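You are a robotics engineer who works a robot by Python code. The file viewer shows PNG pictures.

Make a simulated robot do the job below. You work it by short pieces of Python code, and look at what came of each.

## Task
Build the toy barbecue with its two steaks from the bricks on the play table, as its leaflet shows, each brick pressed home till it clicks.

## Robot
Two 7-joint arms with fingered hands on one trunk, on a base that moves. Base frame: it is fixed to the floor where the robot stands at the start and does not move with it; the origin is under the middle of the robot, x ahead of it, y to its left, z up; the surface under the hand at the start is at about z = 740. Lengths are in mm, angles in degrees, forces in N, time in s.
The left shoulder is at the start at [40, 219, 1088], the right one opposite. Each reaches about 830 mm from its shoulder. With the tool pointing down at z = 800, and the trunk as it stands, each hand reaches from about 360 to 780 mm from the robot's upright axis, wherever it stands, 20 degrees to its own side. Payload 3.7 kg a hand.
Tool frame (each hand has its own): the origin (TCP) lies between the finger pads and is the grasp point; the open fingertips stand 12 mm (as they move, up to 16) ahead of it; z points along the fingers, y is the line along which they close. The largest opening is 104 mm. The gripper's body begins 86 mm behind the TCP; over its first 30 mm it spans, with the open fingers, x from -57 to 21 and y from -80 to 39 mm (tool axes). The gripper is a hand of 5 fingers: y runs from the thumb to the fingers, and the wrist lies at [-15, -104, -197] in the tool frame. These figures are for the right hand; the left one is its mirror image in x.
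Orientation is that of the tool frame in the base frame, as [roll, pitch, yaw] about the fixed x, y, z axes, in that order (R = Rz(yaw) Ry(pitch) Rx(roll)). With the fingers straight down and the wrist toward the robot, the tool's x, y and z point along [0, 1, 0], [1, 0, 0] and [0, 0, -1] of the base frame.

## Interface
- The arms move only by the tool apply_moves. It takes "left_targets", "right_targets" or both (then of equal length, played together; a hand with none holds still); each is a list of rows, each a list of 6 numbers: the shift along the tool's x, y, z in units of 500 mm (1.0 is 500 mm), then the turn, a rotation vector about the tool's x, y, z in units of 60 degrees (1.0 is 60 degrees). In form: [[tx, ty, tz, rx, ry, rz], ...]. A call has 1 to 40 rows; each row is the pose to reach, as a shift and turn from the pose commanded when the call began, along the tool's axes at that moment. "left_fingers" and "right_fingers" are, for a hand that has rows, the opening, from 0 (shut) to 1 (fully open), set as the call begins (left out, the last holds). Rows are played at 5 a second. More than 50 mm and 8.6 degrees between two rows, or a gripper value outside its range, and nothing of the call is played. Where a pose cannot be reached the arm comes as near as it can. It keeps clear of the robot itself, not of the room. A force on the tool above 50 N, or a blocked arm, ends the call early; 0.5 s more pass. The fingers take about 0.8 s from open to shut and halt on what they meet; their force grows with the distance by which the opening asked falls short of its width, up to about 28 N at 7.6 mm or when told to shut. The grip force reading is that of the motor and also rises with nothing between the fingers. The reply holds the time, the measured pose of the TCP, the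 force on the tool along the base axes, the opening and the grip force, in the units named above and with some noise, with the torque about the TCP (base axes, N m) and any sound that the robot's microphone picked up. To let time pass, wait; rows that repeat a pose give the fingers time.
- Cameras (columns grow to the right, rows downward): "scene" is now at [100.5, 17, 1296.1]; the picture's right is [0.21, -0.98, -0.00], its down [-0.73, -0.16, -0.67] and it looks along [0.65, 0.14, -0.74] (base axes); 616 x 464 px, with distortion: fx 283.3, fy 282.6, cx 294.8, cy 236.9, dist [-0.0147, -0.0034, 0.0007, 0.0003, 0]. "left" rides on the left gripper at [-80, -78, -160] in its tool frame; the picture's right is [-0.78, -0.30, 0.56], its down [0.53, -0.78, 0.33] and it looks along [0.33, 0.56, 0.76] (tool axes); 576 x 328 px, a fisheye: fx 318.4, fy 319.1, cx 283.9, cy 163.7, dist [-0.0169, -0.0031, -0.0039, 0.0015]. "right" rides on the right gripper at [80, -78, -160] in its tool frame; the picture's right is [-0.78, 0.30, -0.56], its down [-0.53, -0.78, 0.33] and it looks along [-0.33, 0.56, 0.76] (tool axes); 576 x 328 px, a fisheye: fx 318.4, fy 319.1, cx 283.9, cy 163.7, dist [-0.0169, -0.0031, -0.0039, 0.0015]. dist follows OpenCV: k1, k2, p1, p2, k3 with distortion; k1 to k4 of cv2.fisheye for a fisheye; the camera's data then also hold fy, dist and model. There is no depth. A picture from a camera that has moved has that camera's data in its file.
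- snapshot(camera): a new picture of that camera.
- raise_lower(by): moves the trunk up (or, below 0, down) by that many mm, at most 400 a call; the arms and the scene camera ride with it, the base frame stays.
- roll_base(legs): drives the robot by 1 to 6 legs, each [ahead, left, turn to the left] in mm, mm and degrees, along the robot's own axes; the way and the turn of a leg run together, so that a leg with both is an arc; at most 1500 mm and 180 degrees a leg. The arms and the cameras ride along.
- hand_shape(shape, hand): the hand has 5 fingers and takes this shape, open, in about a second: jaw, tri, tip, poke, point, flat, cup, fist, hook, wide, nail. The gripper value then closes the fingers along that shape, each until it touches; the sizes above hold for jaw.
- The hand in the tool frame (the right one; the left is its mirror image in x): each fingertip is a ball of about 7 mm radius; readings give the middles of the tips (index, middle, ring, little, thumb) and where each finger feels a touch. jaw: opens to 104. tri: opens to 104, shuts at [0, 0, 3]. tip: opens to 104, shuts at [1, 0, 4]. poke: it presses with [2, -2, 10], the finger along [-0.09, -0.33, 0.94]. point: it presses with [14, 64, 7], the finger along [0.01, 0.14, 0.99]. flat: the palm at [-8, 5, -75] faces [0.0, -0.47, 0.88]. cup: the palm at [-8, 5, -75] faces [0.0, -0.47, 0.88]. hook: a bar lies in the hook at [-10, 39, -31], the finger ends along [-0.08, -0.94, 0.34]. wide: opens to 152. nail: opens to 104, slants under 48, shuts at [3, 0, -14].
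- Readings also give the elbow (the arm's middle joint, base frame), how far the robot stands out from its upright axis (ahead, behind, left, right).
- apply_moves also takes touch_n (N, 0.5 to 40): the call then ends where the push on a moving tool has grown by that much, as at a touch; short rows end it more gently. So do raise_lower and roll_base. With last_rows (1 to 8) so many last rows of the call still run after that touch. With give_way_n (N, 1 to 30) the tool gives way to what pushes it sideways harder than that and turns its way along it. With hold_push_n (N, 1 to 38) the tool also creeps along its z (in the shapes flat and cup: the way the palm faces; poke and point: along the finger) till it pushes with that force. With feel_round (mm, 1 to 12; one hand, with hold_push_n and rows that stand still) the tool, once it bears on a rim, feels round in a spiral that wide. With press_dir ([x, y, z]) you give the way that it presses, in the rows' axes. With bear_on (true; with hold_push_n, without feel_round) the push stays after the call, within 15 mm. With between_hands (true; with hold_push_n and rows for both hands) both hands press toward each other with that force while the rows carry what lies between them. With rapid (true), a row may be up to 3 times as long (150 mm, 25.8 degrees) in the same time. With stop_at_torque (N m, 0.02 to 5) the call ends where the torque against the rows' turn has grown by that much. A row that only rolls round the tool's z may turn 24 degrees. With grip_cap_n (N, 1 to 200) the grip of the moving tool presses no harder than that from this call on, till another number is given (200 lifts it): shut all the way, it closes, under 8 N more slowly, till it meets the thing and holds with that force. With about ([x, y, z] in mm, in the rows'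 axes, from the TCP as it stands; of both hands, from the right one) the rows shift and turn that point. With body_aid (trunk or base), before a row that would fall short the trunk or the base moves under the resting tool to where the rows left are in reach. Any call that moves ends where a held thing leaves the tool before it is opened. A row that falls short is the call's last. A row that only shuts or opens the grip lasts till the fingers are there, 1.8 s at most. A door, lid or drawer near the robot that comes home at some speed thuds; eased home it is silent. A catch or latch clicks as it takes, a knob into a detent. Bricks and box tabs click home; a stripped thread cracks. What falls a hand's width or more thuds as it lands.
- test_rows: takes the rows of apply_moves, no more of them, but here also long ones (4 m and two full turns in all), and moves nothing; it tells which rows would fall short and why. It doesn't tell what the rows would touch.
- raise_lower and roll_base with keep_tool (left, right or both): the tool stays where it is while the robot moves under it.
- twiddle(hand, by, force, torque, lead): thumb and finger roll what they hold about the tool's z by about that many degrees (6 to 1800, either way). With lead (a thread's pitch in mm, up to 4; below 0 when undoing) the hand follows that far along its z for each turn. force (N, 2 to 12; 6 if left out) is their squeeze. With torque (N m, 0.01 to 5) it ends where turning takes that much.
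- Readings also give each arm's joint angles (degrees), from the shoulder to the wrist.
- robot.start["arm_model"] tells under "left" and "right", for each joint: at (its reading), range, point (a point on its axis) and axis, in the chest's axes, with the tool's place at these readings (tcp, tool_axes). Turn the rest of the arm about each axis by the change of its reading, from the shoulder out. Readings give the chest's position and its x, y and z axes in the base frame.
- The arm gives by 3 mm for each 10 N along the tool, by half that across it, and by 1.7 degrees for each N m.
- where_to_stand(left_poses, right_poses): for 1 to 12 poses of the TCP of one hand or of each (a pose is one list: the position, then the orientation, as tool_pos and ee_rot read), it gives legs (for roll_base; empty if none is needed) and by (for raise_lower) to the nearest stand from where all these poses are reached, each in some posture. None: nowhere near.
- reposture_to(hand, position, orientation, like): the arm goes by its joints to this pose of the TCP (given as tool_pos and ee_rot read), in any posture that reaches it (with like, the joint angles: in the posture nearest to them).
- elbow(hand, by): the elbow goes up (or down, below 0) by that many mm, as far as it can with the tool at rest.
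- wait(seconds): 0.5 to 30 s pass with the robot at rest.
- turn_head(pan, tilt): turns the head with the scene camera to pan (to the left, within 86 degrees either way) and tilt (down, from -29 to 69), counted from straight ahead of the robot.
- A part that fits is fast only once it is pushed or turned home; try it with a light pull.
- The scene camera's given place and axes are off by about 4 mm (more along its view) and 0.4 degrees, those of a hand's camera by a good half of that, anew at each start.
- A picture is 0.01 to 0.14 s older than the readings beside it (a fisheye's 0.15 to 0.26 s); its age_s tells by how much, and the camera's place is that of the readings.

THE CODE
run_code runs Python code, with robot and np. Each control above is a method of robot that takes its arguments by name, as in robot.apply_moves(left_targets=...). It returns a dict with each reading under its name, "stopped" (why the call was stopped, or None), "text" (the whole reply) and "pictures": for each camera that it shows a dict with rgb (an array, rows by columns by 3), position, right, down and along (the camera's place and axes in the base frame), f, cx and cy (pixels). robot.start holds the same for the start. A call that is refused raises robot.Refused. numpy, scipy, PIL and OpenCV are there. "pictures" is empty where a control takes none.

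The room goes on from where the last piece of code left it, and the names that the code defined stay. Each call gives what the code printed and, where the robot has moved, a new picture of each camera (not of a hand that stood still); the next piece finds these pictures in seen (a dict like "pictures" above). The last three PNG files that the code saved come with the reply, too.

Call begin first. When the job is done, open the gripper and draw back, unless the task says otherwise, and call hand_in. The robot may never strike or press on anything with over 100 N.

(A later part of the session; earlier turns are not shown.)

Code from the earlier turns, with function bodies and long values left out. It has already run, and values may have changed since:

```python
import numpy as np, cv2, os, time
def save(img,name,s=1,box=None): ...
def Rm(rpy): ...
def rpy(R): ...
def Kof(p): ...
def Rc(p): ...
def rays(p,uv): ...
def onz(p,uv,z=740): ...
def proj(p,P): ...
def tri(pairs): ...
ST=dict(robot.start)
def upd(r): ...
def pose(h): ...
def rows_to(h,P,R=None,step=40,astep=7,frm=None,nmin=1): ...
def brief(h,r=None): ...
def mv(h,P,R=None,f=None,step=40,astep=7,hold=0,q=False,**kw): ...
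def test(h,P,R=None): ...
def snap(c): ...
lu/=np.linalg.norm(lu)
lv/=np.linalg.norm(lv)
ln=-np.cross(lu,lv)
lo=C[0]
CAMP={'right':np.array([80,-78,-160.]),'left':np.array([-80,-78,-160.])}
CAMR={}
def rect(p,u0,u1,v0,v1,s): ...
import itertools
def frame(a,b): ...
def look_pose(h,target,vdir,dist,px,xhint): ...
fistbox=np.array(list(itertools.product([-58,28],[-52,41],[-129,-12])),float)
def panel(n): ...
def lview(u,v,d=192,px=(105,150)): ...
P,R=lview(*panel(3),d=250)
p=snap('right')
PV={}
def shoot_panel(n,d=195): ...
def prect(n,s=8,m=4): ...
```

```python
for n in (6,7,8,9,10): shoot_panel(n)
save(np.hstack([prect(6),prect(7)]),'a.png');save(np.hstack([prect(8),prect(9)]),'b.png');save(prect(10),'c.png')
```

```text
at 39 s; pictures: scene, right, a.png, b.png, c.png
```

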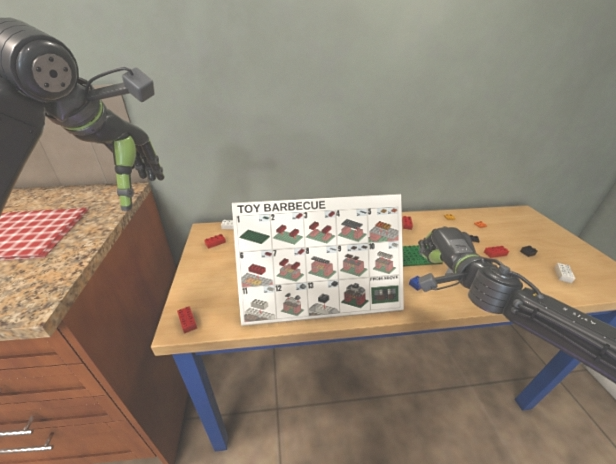

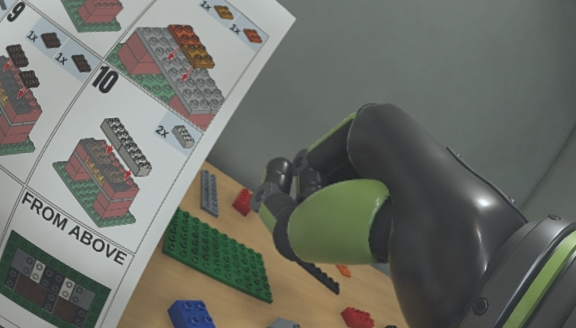

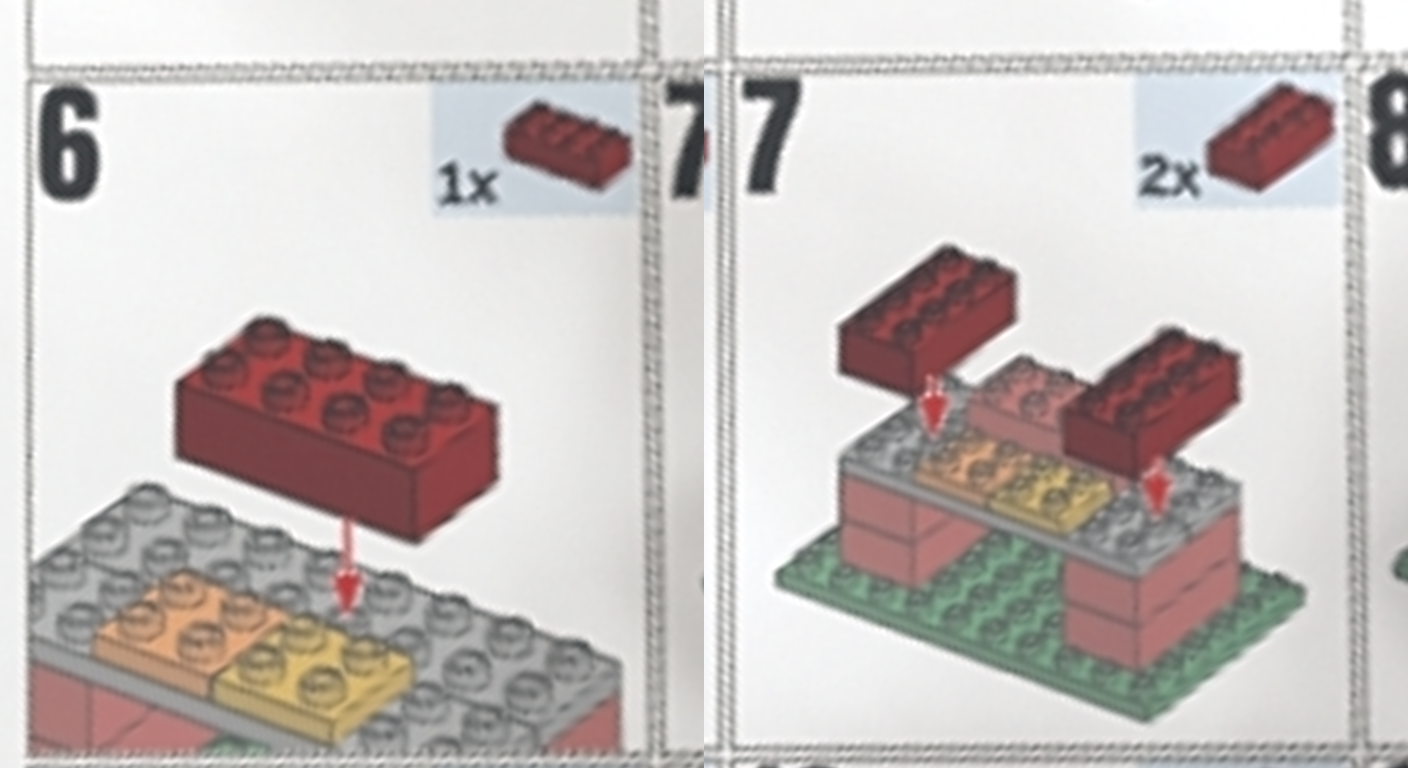

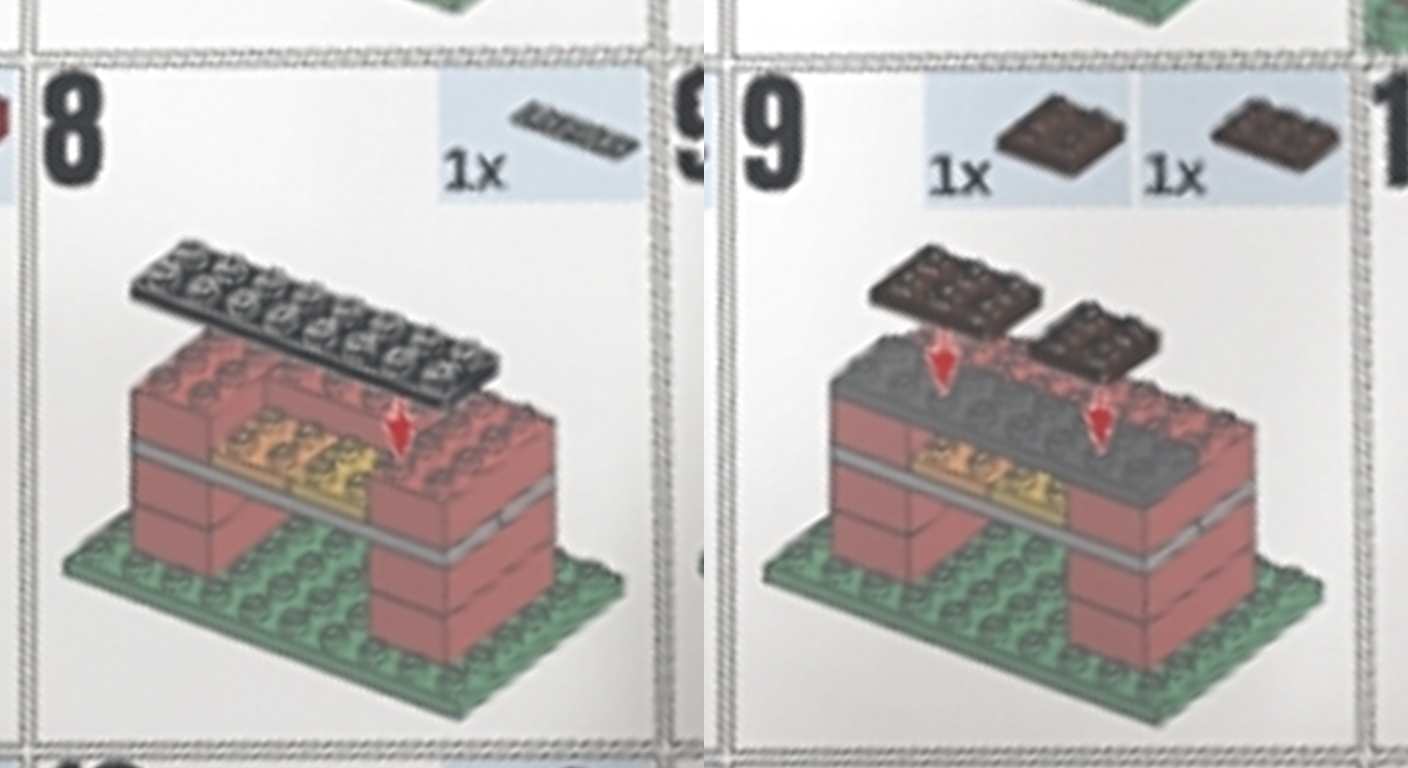

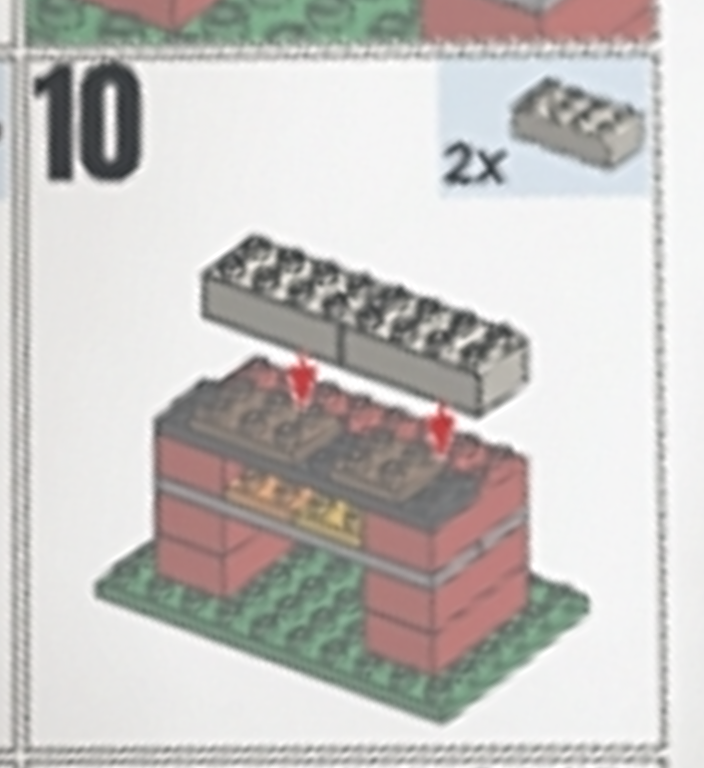

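```python
for n in (15,14,13,12,11): shoot_panel(n)
save(np.hstack([prect(11),prect(12)]),'a.png');save(np.hstack([prect(13),prect(14)]),'b.png');save(prect(15),'c.png')
```

```text
at 47 s; pictures: scene, right, a.png, b.png, c.png
```

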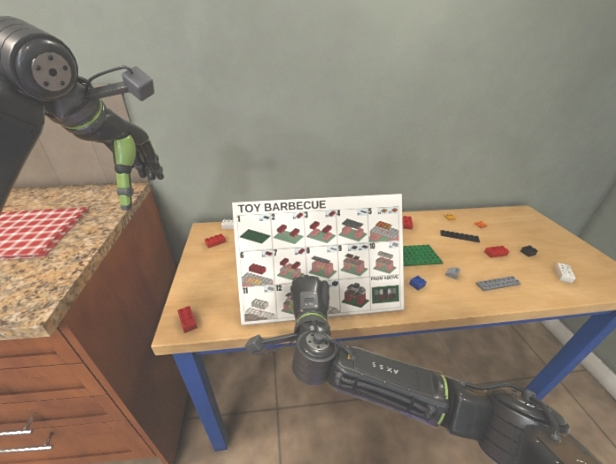

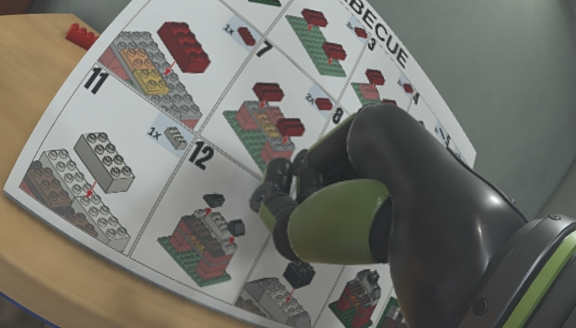

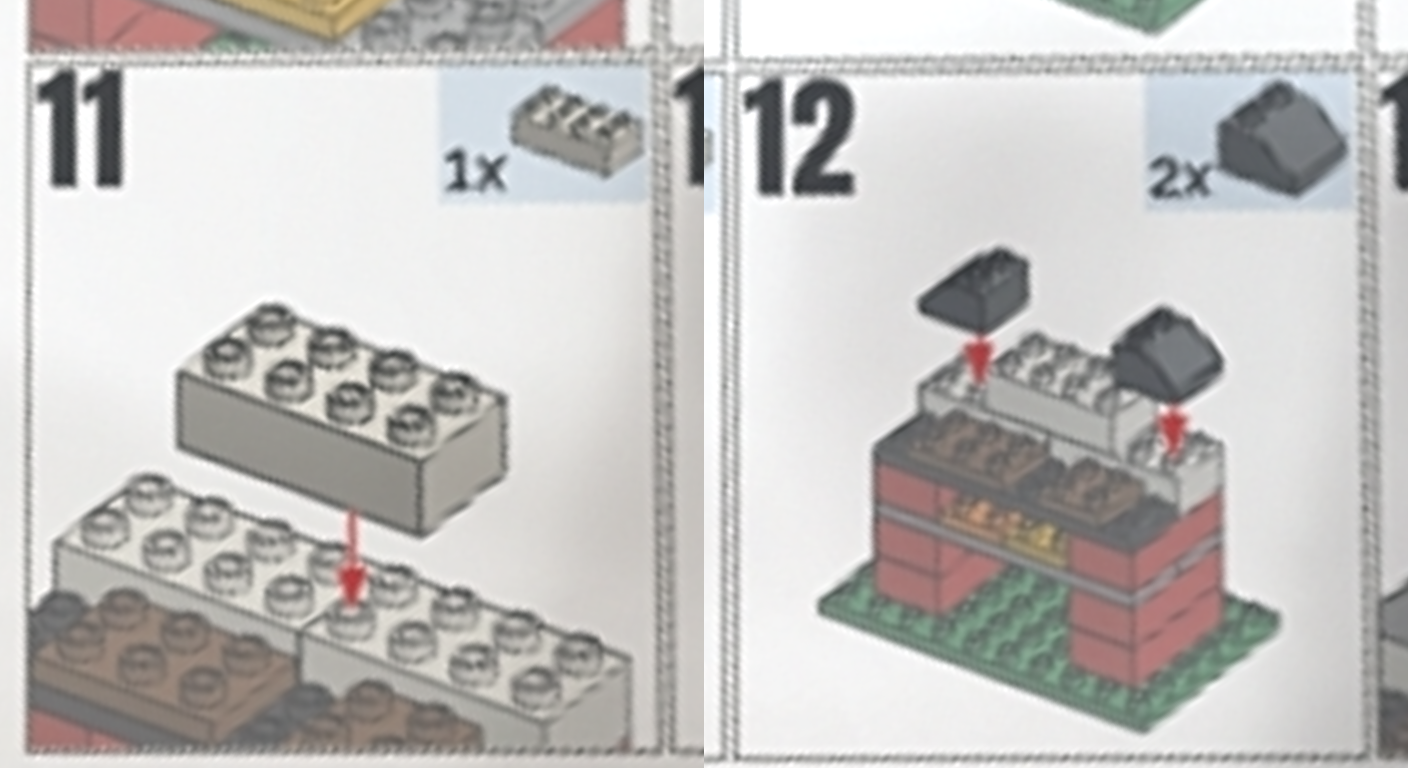

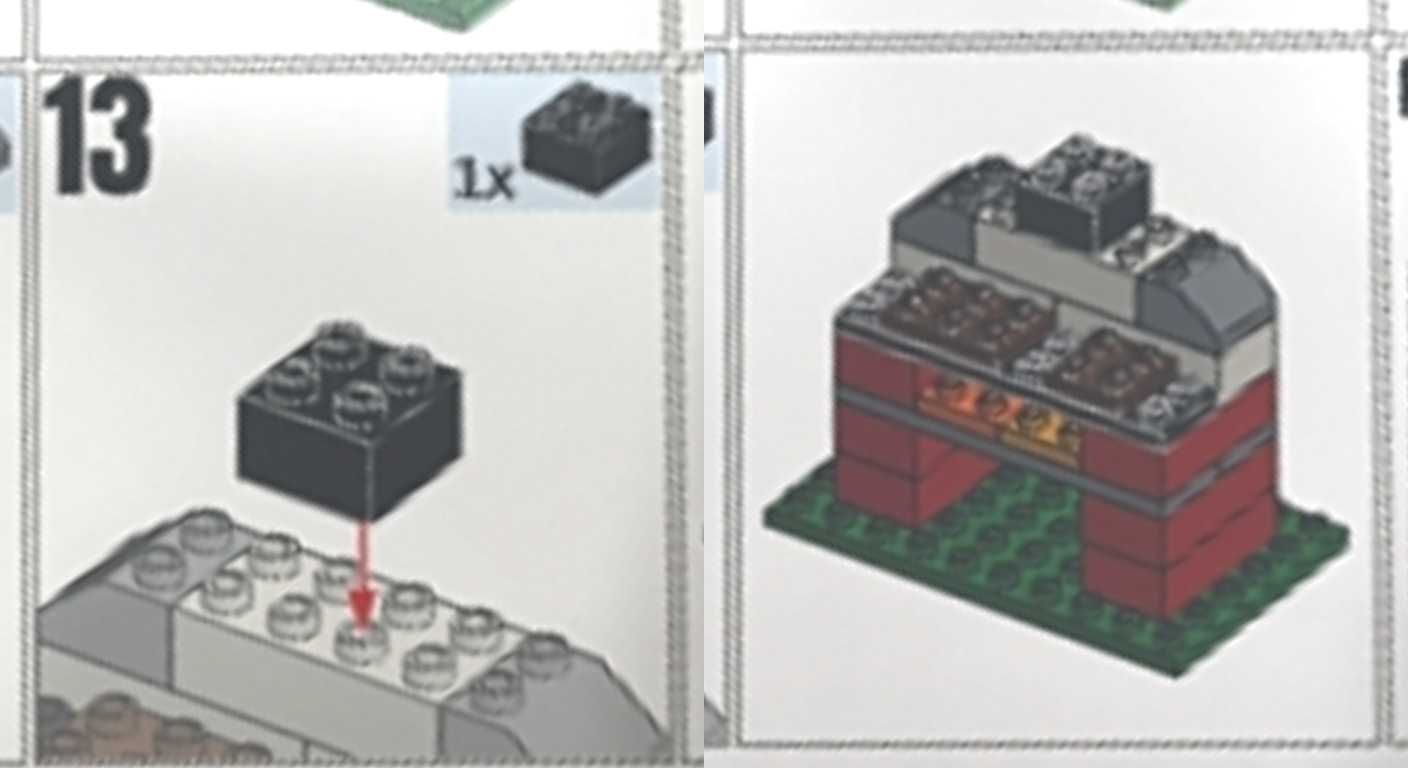

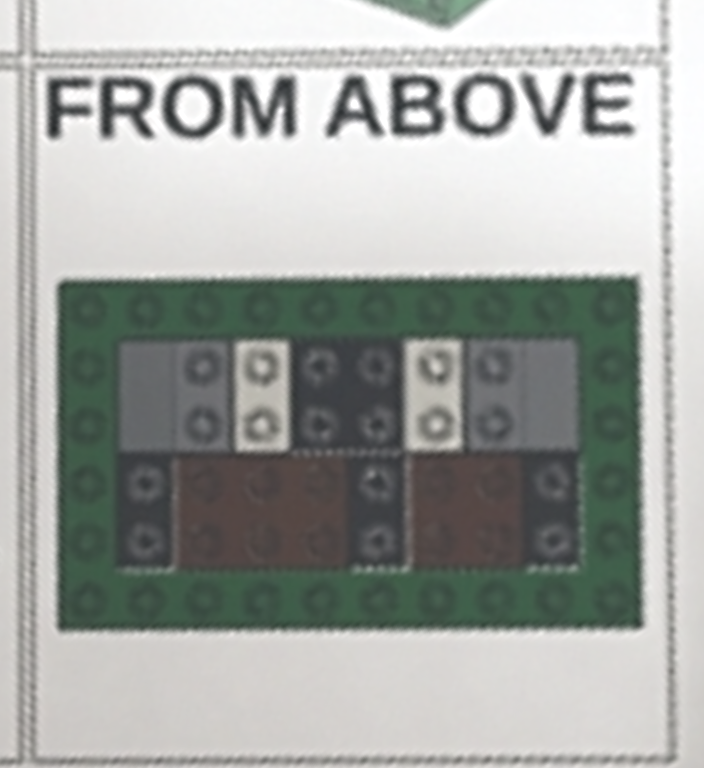

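```python
import pickle
pickle.dump(PV,open('PV.pkl','wb'))
RD=Rm([180,0,90])
p,R=pose('right'); mv('right',p+ln*110+[0,-60,60],R,step=30)
mv('right',[190,230,1100],RD,step=30,astep=6)
upd(robot.hand_shape(shape='jaw',hand='right'))
r=upd(robot.raise_lower(by=100)); print(r['text'])
```

```text
right t 48.8 pos [207.6, 309.3, 933.0] rot [138.6, 3.1, 91.5] F [-0.2, -0.4, 0.4] w 0.3 g 0.0 stop None
right t 50.7 pos [192.3, 232.7, 1101.9] rot [-179.9, 0.1, 90.3] F [0.3, -0.5, -1.1] w 0.3 g 0.0 stop None
time: 53.5
left_tool_pos: [278.7, 667.0, 1211.5]
left_ee_rot: [-179.9, 0.1, 90.6]
left_ft_force: [-0.3, 0.4, 0.4]
left_wrist_torque: [0.01, 0.02, -0.03]
left_grip_width: 103.8
left_grasp_force: 0.0
left_shape: jaw
left_fingertips: [[-6.0, 57.4, 2.7], [11.0, 59.0, 4.3], [27.7, 59.5, 0.1], [42.7, 57.1, -18.5], [0.3, -59.1, 1.7]]
left_joint angles: [87.3, 38.7, -41.3, 88.1, 57.8, -107.2, 31.2]
left_elbow: [13.6, 811.6, 1200.4]
right_tool_pos: [193.7, 233.0, 1202.2]
right_ee_rot: [-179.9, 0.1, 90.3]
right_ft_force: [-0.9, 0.5, 0.4]
right_wrist_torque: [0.01, 0.02, 0.04]
right_grip_width: 103.0
right_grasp_force: 0.0
right_shape: jaw
right_fingertips: [[6.3, 57.2, 2.4], [-11.0, 59.0, 3.9], [-26.7, 59.9, 0.5], [-42.4, 57.0, -19.6], [-0.3, -59.9, 2.3]]
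right_joint angles: [93.4, 40.0, -52.0, 110.3, 69.9, -111.6, 58.0]
right_elbow: [16.5, -6.1, 1222.8]
trunk travel left (down, up): [-434.0, 38.0]
robot x, y, heading: [-277.4, 401.3, 0.7]
stands out: [635.0, 320.0, 487.0, 487.0]
chest position: [-273.4, 401.0, 1195.4]
chest axes: [[0.9999, 0.01, -0.0031], [-0.01, 1.0, -0.0002], [0.0031, 0.0002, 1.0]]
head pan, tilt: [0.0, 35.0]
at 54 s; pictures: scene, right, left
```

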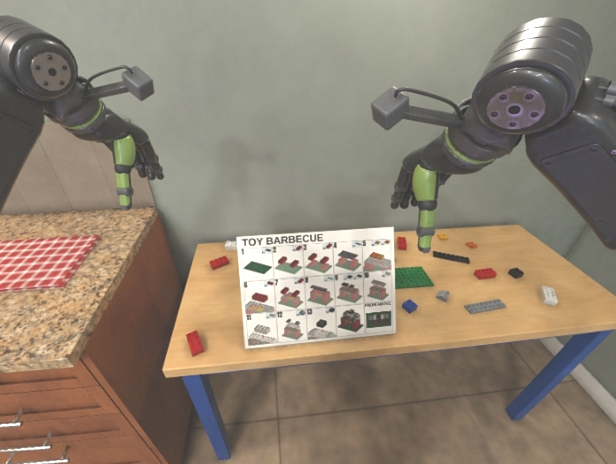

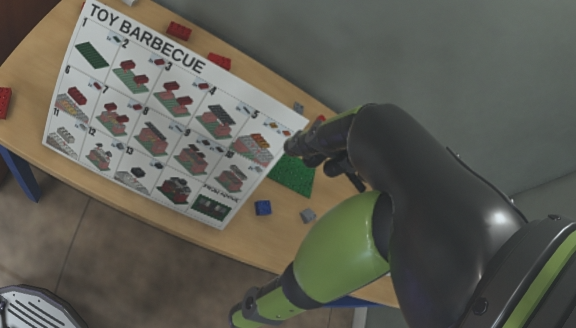

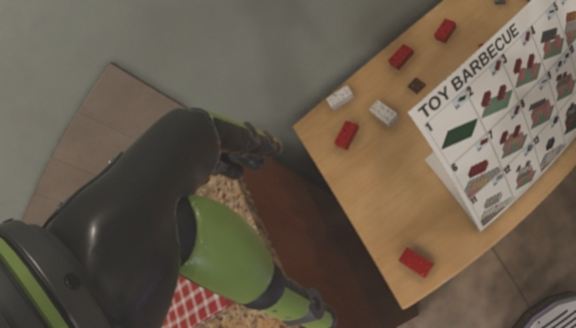

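```python
r=upd(robot.roll_base(legs=[[200,-60,0]])); print(ST['robot x, y, heading'])
SV=[]
mv('right',[560,200,1150],RD,step=30,hold=2); SV.append(snap('right')); SV.append(snap('left'))
def top(p,x0,x1,y0,y1,s,z=748):
    # picture up = +x, picture right = -y
    Y,X=np.meshgrid(np.arange(y1,y0,-1/s),np.arange(x1,x0,-1/s))
    P=np.stack([X,Y,np.full_like(X,z)],-1)
    uv=proj(p,P.reshape(-1,3)).reshape(X.shape+(2,)).astype(np.float32)
    im=cv2.remap(p['rgb'],uv[...,0],uv[...,1],cv2.INTER_CUBIC)
    return im
def grid(im,x0,x1,y0,y1,s,g=100):
    im=im.copy()
    for x in range(int(np.ceil(x0/g))*g,int(x1),g):
        r=int((x1-x)*s); cv2.line(im,(0,r),(im.shape[1],r),(255,255,0),1); cv2.putText(im,str(x),(2,r-2),0,.45,(255,255,255),1)
    for y in range(int(np.ceil(y0/g))*g,int(y1),g):
        c=int((y1-y)*s); cv2.line(im,(c,0),(c,im.shape[0]),(255,255,0),1); cv2.putText(im,str(y),(c+2,12),0,.45,(255,255,255),1)
    return im
b=(200,900,-50,800,1.4)
save(grid(top(SV[0],*b),*b),'a.png'); save(grid(top(SV[1],*b),*b),'b.png')
```

```text
[-77.4, 342.5, 0.7]
right t 57.8 pos [560.9, 201.3, 1149.3] rot [-179.9, 0.1, 90.3] F [-0.3, -0.3, 0.4] w 103.0 g 0.1 stop None
at 58 s; pictures: scene, right, left, a.png, b.png
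```

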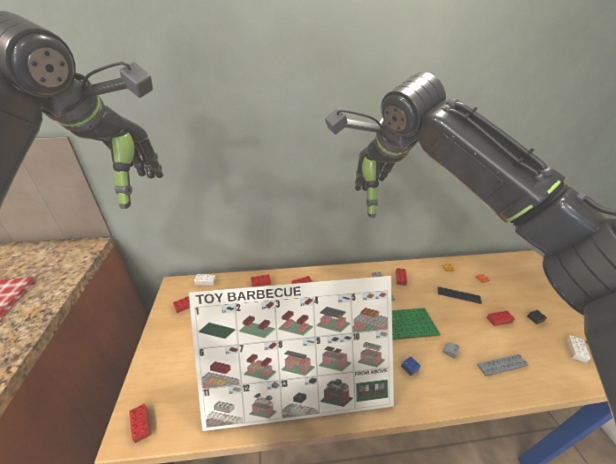

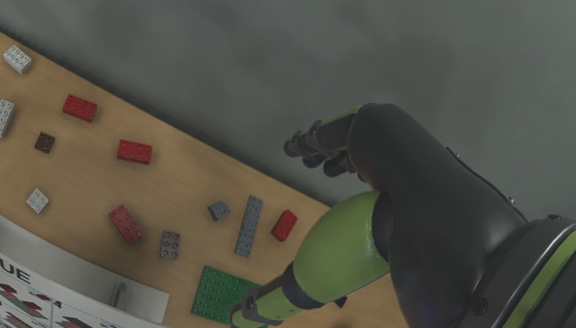

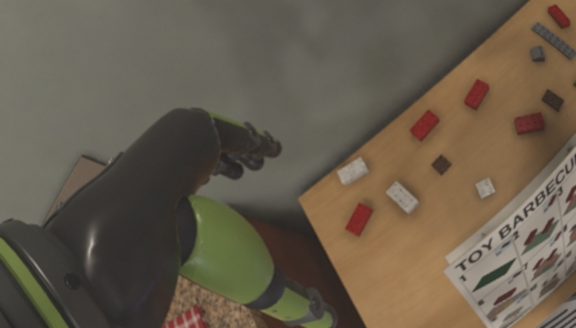

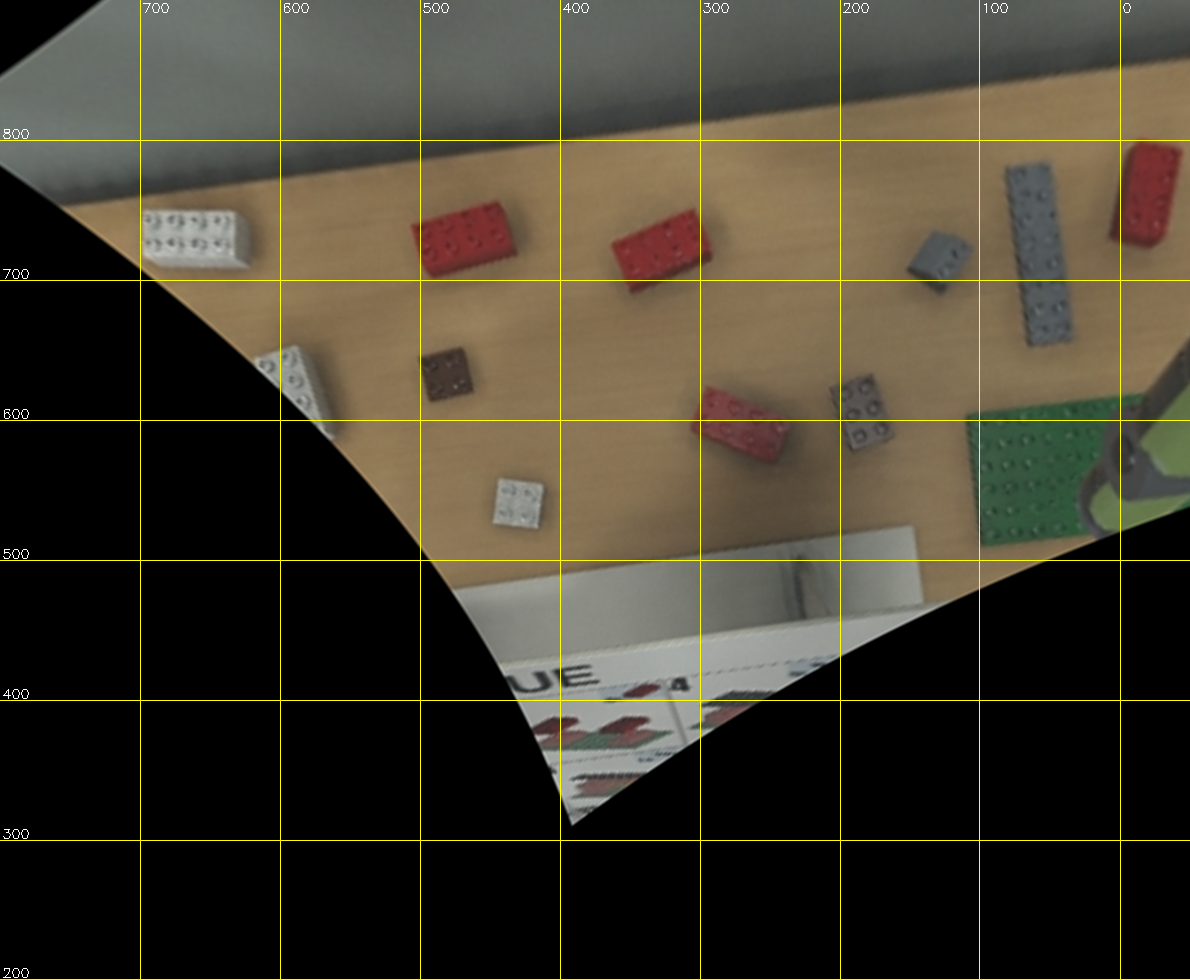

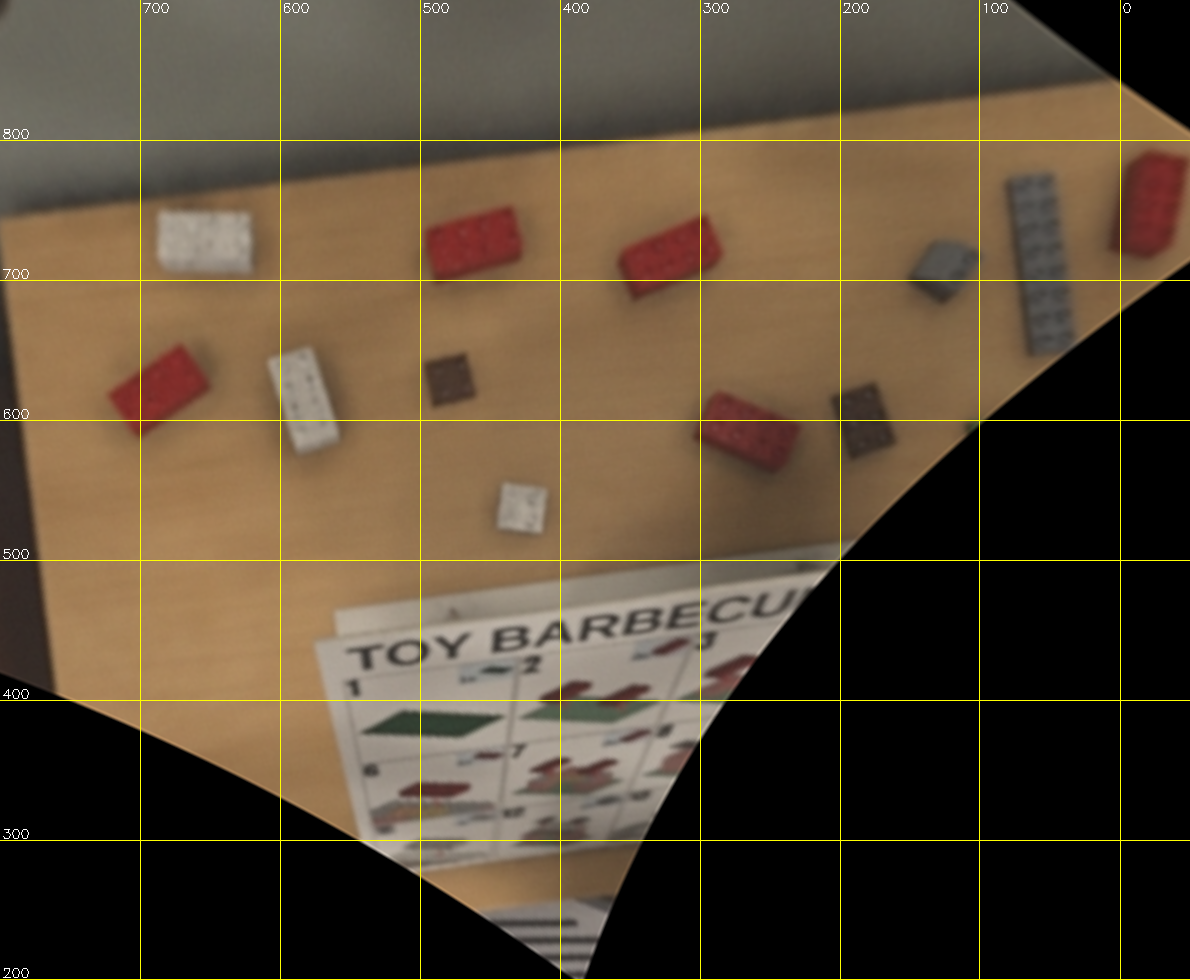

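```python
mv('right',[440,120,1170],RD,step=30)
r=upd(robot.roll_base(legs=[[0,-310,0],[60,0,0]])); print(ST['robot x, y, heading'])
upd(robot.raise_lower(by=-70))
upd(robot.turn_head(pan=-8,tilt=50))
mv('right',[560,-280,1000],RD,step=30,hold=2); SV.append(snap('right')); 
mv('right',[480,-400,1000],RD,step=30,hold=2); SV.append(snap('right')); SV.append(snap('scene'))
b=(280,950,-650,150,1.4)
save(grid(top(SV[2],*b),*b),'a.png'); save(grid(top(SV[4],*b),*b),'b.png')
print(ST['text'])
```

```text
right t 59.8 pos [437.9, 120.4, 1169.4] rot [179.5, 0.0, 89.7] F [-0.5, -0.3, 0.1] w 103.0 g 0.1 stop None
[-20.5, 30.3, -0.0]
right t 68.0 pos [560.7, -280.4, 999.8] rot [-179.9, -0.1, 89.9] F [0.4, -0.2, -1.2] w 103.0 g 0.1 stop None
right t 69.7 pos [479.4, -401.0, 998.0] rot [-179.9, -0.1, 90.0] F [-0.5, 0.6, 0.0] w 103.0 g 0.1 stop None
time: 69.7
left_tool_pos: [539.0, 290.0, 1142.5]
left_ee_rot: [-179.8, 0.0, 90.2]
left_ft_force: [0.5, -0.1, -0.3]
left_mean force: [0.42, -0.11, -0.16]
left_wrist_torque: [0.01, -0.01, 0.0]
left_grip_width: 103.8
left_grasp_force: 0.0
left_shape: jaw
left_fingertips: [[-6.0, 57.4, 2.7], [11.0, 59.0, 4.3], [27.7, 59.5, 0.1], [42.7, 57.1, -18.5], [0.3, -59.1, 1.7]]
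left_joint angles: [87.0, 38.3, -40.9, 87.7, 57.3, -107.4, 30.8]
left_elbow: [278.1, 435.7, 1126.3]
right_tool_pos: [479.4, -401.0, 998.0]
right_ee_rot: [-179.9, -0.1, 90.0]
right_ft_force: [-0.5, 0.6, 0.0]
right_mean force: [0.38, -0.14, -0.43]
right_wrist_torque: [0.0, -0.01, -0.01]
right_grip_width: 103.0
right_grasp_force: 0.1
right_shape: jaw
right_fingertips: [[6.3, 57.2, 2.4], [-11.0, 59.0, 3.9], [-26.7, 59.9, 0.5], [-42.4, 57.0, -19.6], [-0.3, -59.9, 2.3]]
right_joint angles: [70.1, 77.7, -53.2, 99.7, 75.9, -72.9, 20.7]
right_elbow: [105.2, -493.8, 1109.5]
right joints allow a turn about the tool's z of: [160.0, -100.0]
trunk travel left (down, up): [-360.0, 111.0]
robot x, y, heading: [-20.7, 30.3, -0.0]
stands out: [635.0, 366.0, 484.0, 592.0]
chest position: [-17.6, 30.0, 1123.7]
chest axes: [[1.0, 0.0032, -0.0022], [-0.0032, 1.0, 0.0007], [0.0022, -0.0007, 1.0]]
head pan, tilt: [-8.0, 49.9]
at 70 s; pictures: scene, right, left, a.png, b.png
```

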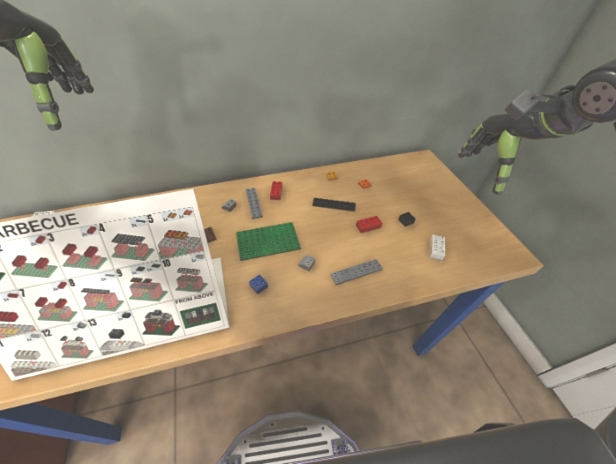

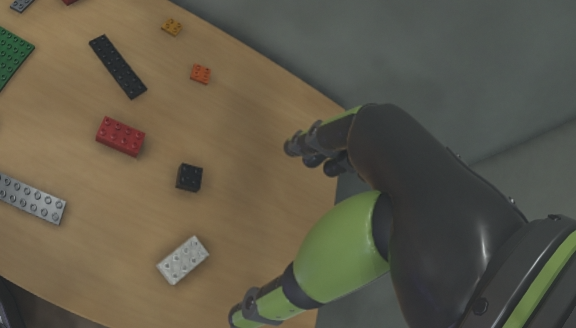

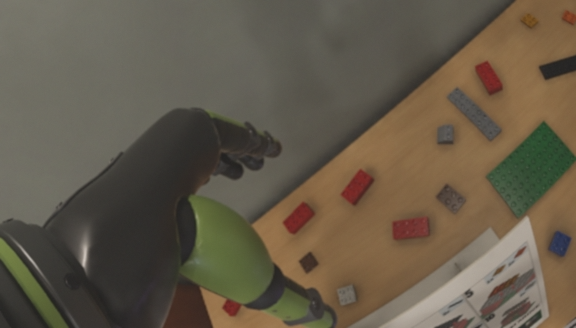

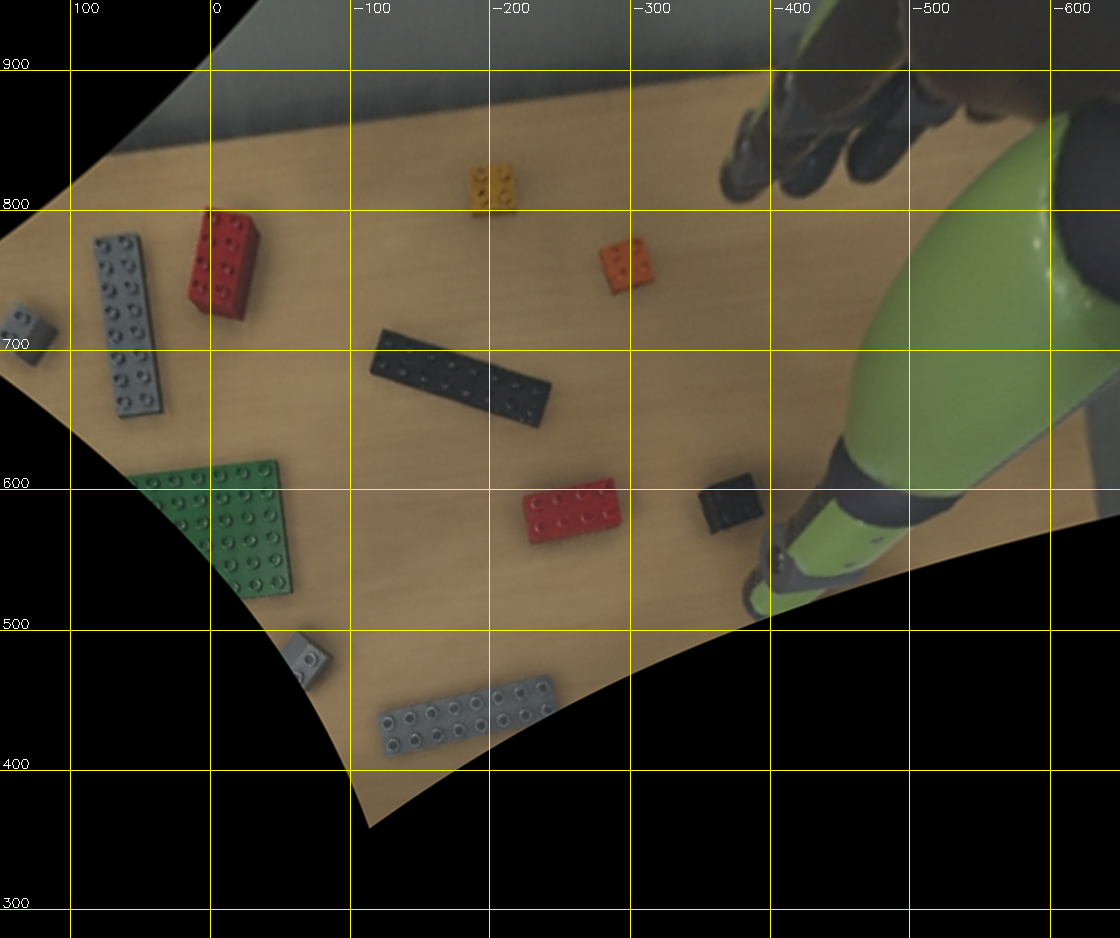

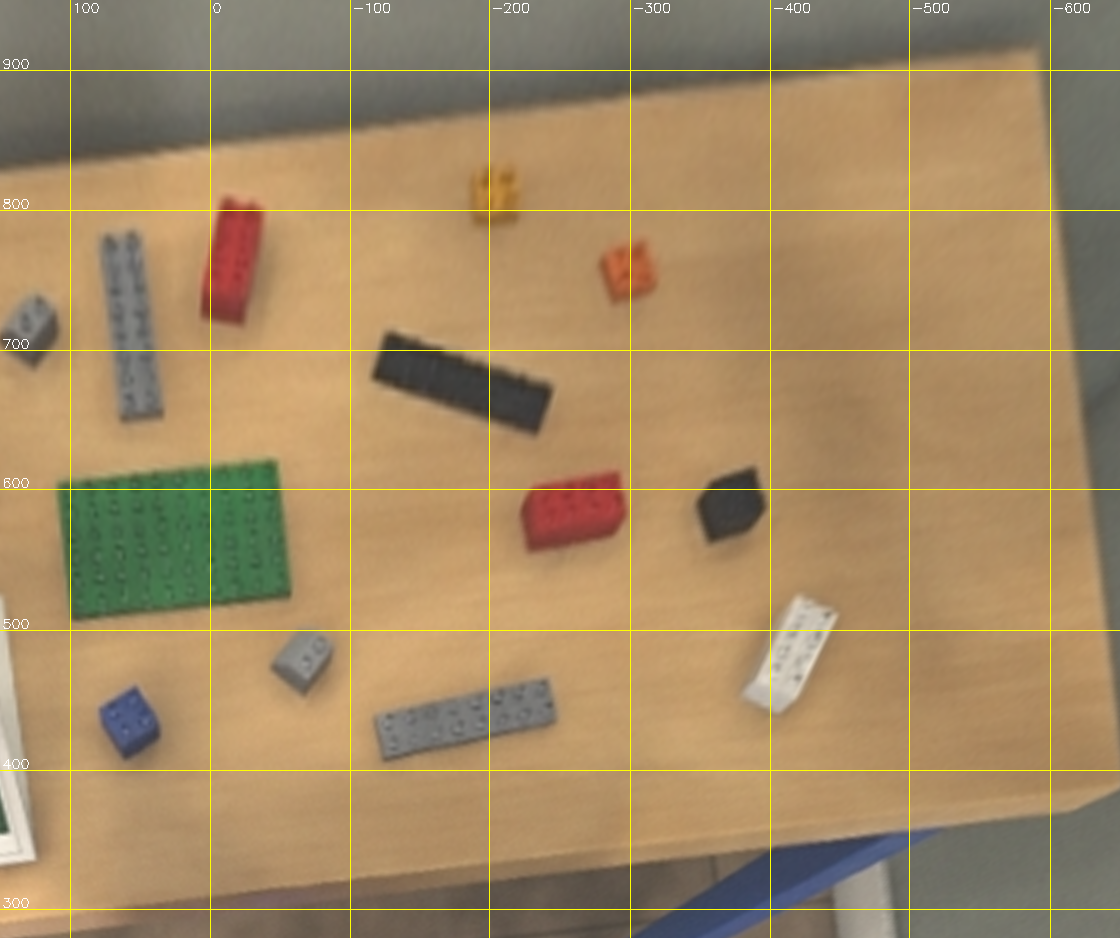

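```python
def Rd(a): return Rm([180,0,90+a])
def tcp_for(h,X,R,px,z):
    th=(px[0]-283.9)/318.4; ph=(px[1]-163.7)/319.1; r=np.hypot(th,ph)+1e-9
    d=R@CAMR[h]@np.array([np.sin(r)*th/r,np.sin(r)*ph/r,np.cos(r)])
    off=R@CAMP[h]; t=(z+off[2]-X[2])/-d[2]
    return np.array(X)-d*t-off
def shot(h):
    r=robot.snapshot(camera=h); p=r['pictures'][h]; p['hand']=h
    if h!='scene':
        src=r if (h+'_tool_pos') in r else ST
        p['tp']=np.array(src[h+'_tool_pos'],float); p['tR']=Rm(src[h+'_ee_rot'])
    return p
r=robot.snapshot(camera='right'); print(r.keys(), r['text'])
G0=np.array([565,26,748.])
plan=[(7,(170,150),830),(40,(170,150),830),(75,(150,170),840),(75,(230,100),810),(40,(100,220),860),(7,(220,90),850)]
for a,px,z in plan:
    R=Rd(a);P=tcp_for('right',G0,R,px,z); print(a,P,'cam',P+R@CAMP['right'])
```

```text
dict_keys(['stopped', 'text', 'taken', 'pictures']) taken
7 [531.51 -53.56 830.  ] cam [444.34  16.34 990.  ]
40 [580.24 -58.96 830.  ] cam [469.07 -47.82 990.  ]
75 [636.87 -16.17 840.  ] cam [ 539.41  -70.81 1000.  ]
75 [589.85 -91.97 810.  ] cam [ 492.39 -146.6   970.  ]
40 [651.35 -26.67 860.  ] cam [ 540.18  -15.53 1020.  ]
7 [429.73 -55.96 850.  ] cam [ 342.56   13.94 1010.  ]
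at 70 s; pictures: none, as the robot has not moved
```

```python
CAL=[]
mv('right',[530,-120,900],Rd(7),step=35)
for a,px,z in [plan[5]]+plan[:5]:
    R=Rd(a);P=tcp_for('right',G0,R,px,z); mv('right',P,R,step=30,hold=4); CAL.append(shot('right'))
print(ST['text'])
save(np.vstack([np.hstack([CAL[2*i]['rgb'],CAL[2*i+1]['rgb']]) for i in range(3)]),'a.png')
save(CAL[1],'b.png',4,(40,40,320,270))
```

```text
right t 72.4 pos [527.4, -119.1, 899.8] rot [-180.0, 0.5, 97.1] F [0.2, 0.2, 0.1] w 103.0 g 0.1 stop None
right t 74.3 pos [432.7, -54.9, 850.4] rot [180.0, 0.0, 97.2] F [-0.4, -0.1, -0.6] w 103.0 g 0.1 stop None
right t 76.0 pos [532.5, -52.8, 830.7] rot [180.0, -0.2, 96.8] F [0.2, -0.2, 0.1] w 103.0 g 0.1 stop None
right t 77.9 pos [579.9, -61.1, 832.0] rot [179.9, -0.1, 130.1] F [-0.3, -0.5, -0.5] w 103.0 g 0.1 stop None
right t 80.2 pos [639.2, -15.9, 837.4] rot [180.0, -0.1, 164.8] F [-0.8, -0.3, -0.3] w 103.0 g 0.0 stop None
right t 81.9 pos [587.8, -92.4, 807.8] rot [180.0, 0.2, 165.1] F [0.0, -0.4, 1.4] w 103.0 g 0.0 stop None
right t 84.4 pos [652.7, -26.2, 861.7] rot [-180.0, -0.1, 130.0] F [-0.1, -0.6, 0.0] w 103.0 g 0.0 stop None
time: 84.4
left_tool_pos: [536.6, 291.0, 1141.5]
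left_ee_rot: [-179.9, 0.1, 90.2]
left_ft_force: [0.7, 0.5, -0.3]
left_mean force: [0.2, -0.11, 0.03]
left_wrist_torque: [-0.01, -0.02, 0.02]
left_grip_width: 103.8
left_grasp_force: 0.0
left_shape: jaw
left_fingertips: [[-6.0, 57.4, 2.7], [11.0, 59.0, 4.3], [27.7, 59.5, 0.1], [42.7, 57.1, -18.5], [0.3, -59.1, 1.7]]
left_joint angles: [86.9, 38.5, -40.8, 88.3, 57.4, -107.5, 31.1]
left_elbow: [276.0, 439.0, 1125.7]
right_tool_pos: [652.7, -26.2, 861.7]
right_ee_rot: [-180.0, -0.1, 130.0]
right_ft_force: [-0.1, -0.6, 0.0]
right_mean force: [0.14, 0.05, 0.06]
right_wrist_torque: [0.01, 0.02, 0.0]
right_grip_width: 103.0
right_grasp_force: 0.0
right_shape: jaw
right_fingertips: [[6.3, 57.2, 2.4], [-11.0, 59.0, 3.9], [-26.7, 59.9, 0.5], [-42.4, 57.0, -19.6], [-0.3, -59.9, 2.3]]
right_joint angles: [71.6, 13.3, -60.9, 51.3, 66.2, -60.2, -9.4]
right_elbow: [321.5, -246.3, 1037.3]
right joints allow a turn about the tool's z of: [90.0, -20.0]
trunk travel left (down, up): [-364.0, 108.0]
robot x, y, heading: [-20.8, 30.3, -0.0]
stands out: [753.0, 365.0, 487.0, 353.0]
chest position: [-16.1, 29.8, 1125.7]
chest axes: [[1.0, 0.0031, -0.0031], [-0.0031, 1.0, -0.0008], [0.0031, 0.0008, 1.0]]
head pan, tilt: [-8.0, 49.9]
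at 84 s; pictures: scene, right, a.png, b.png
```

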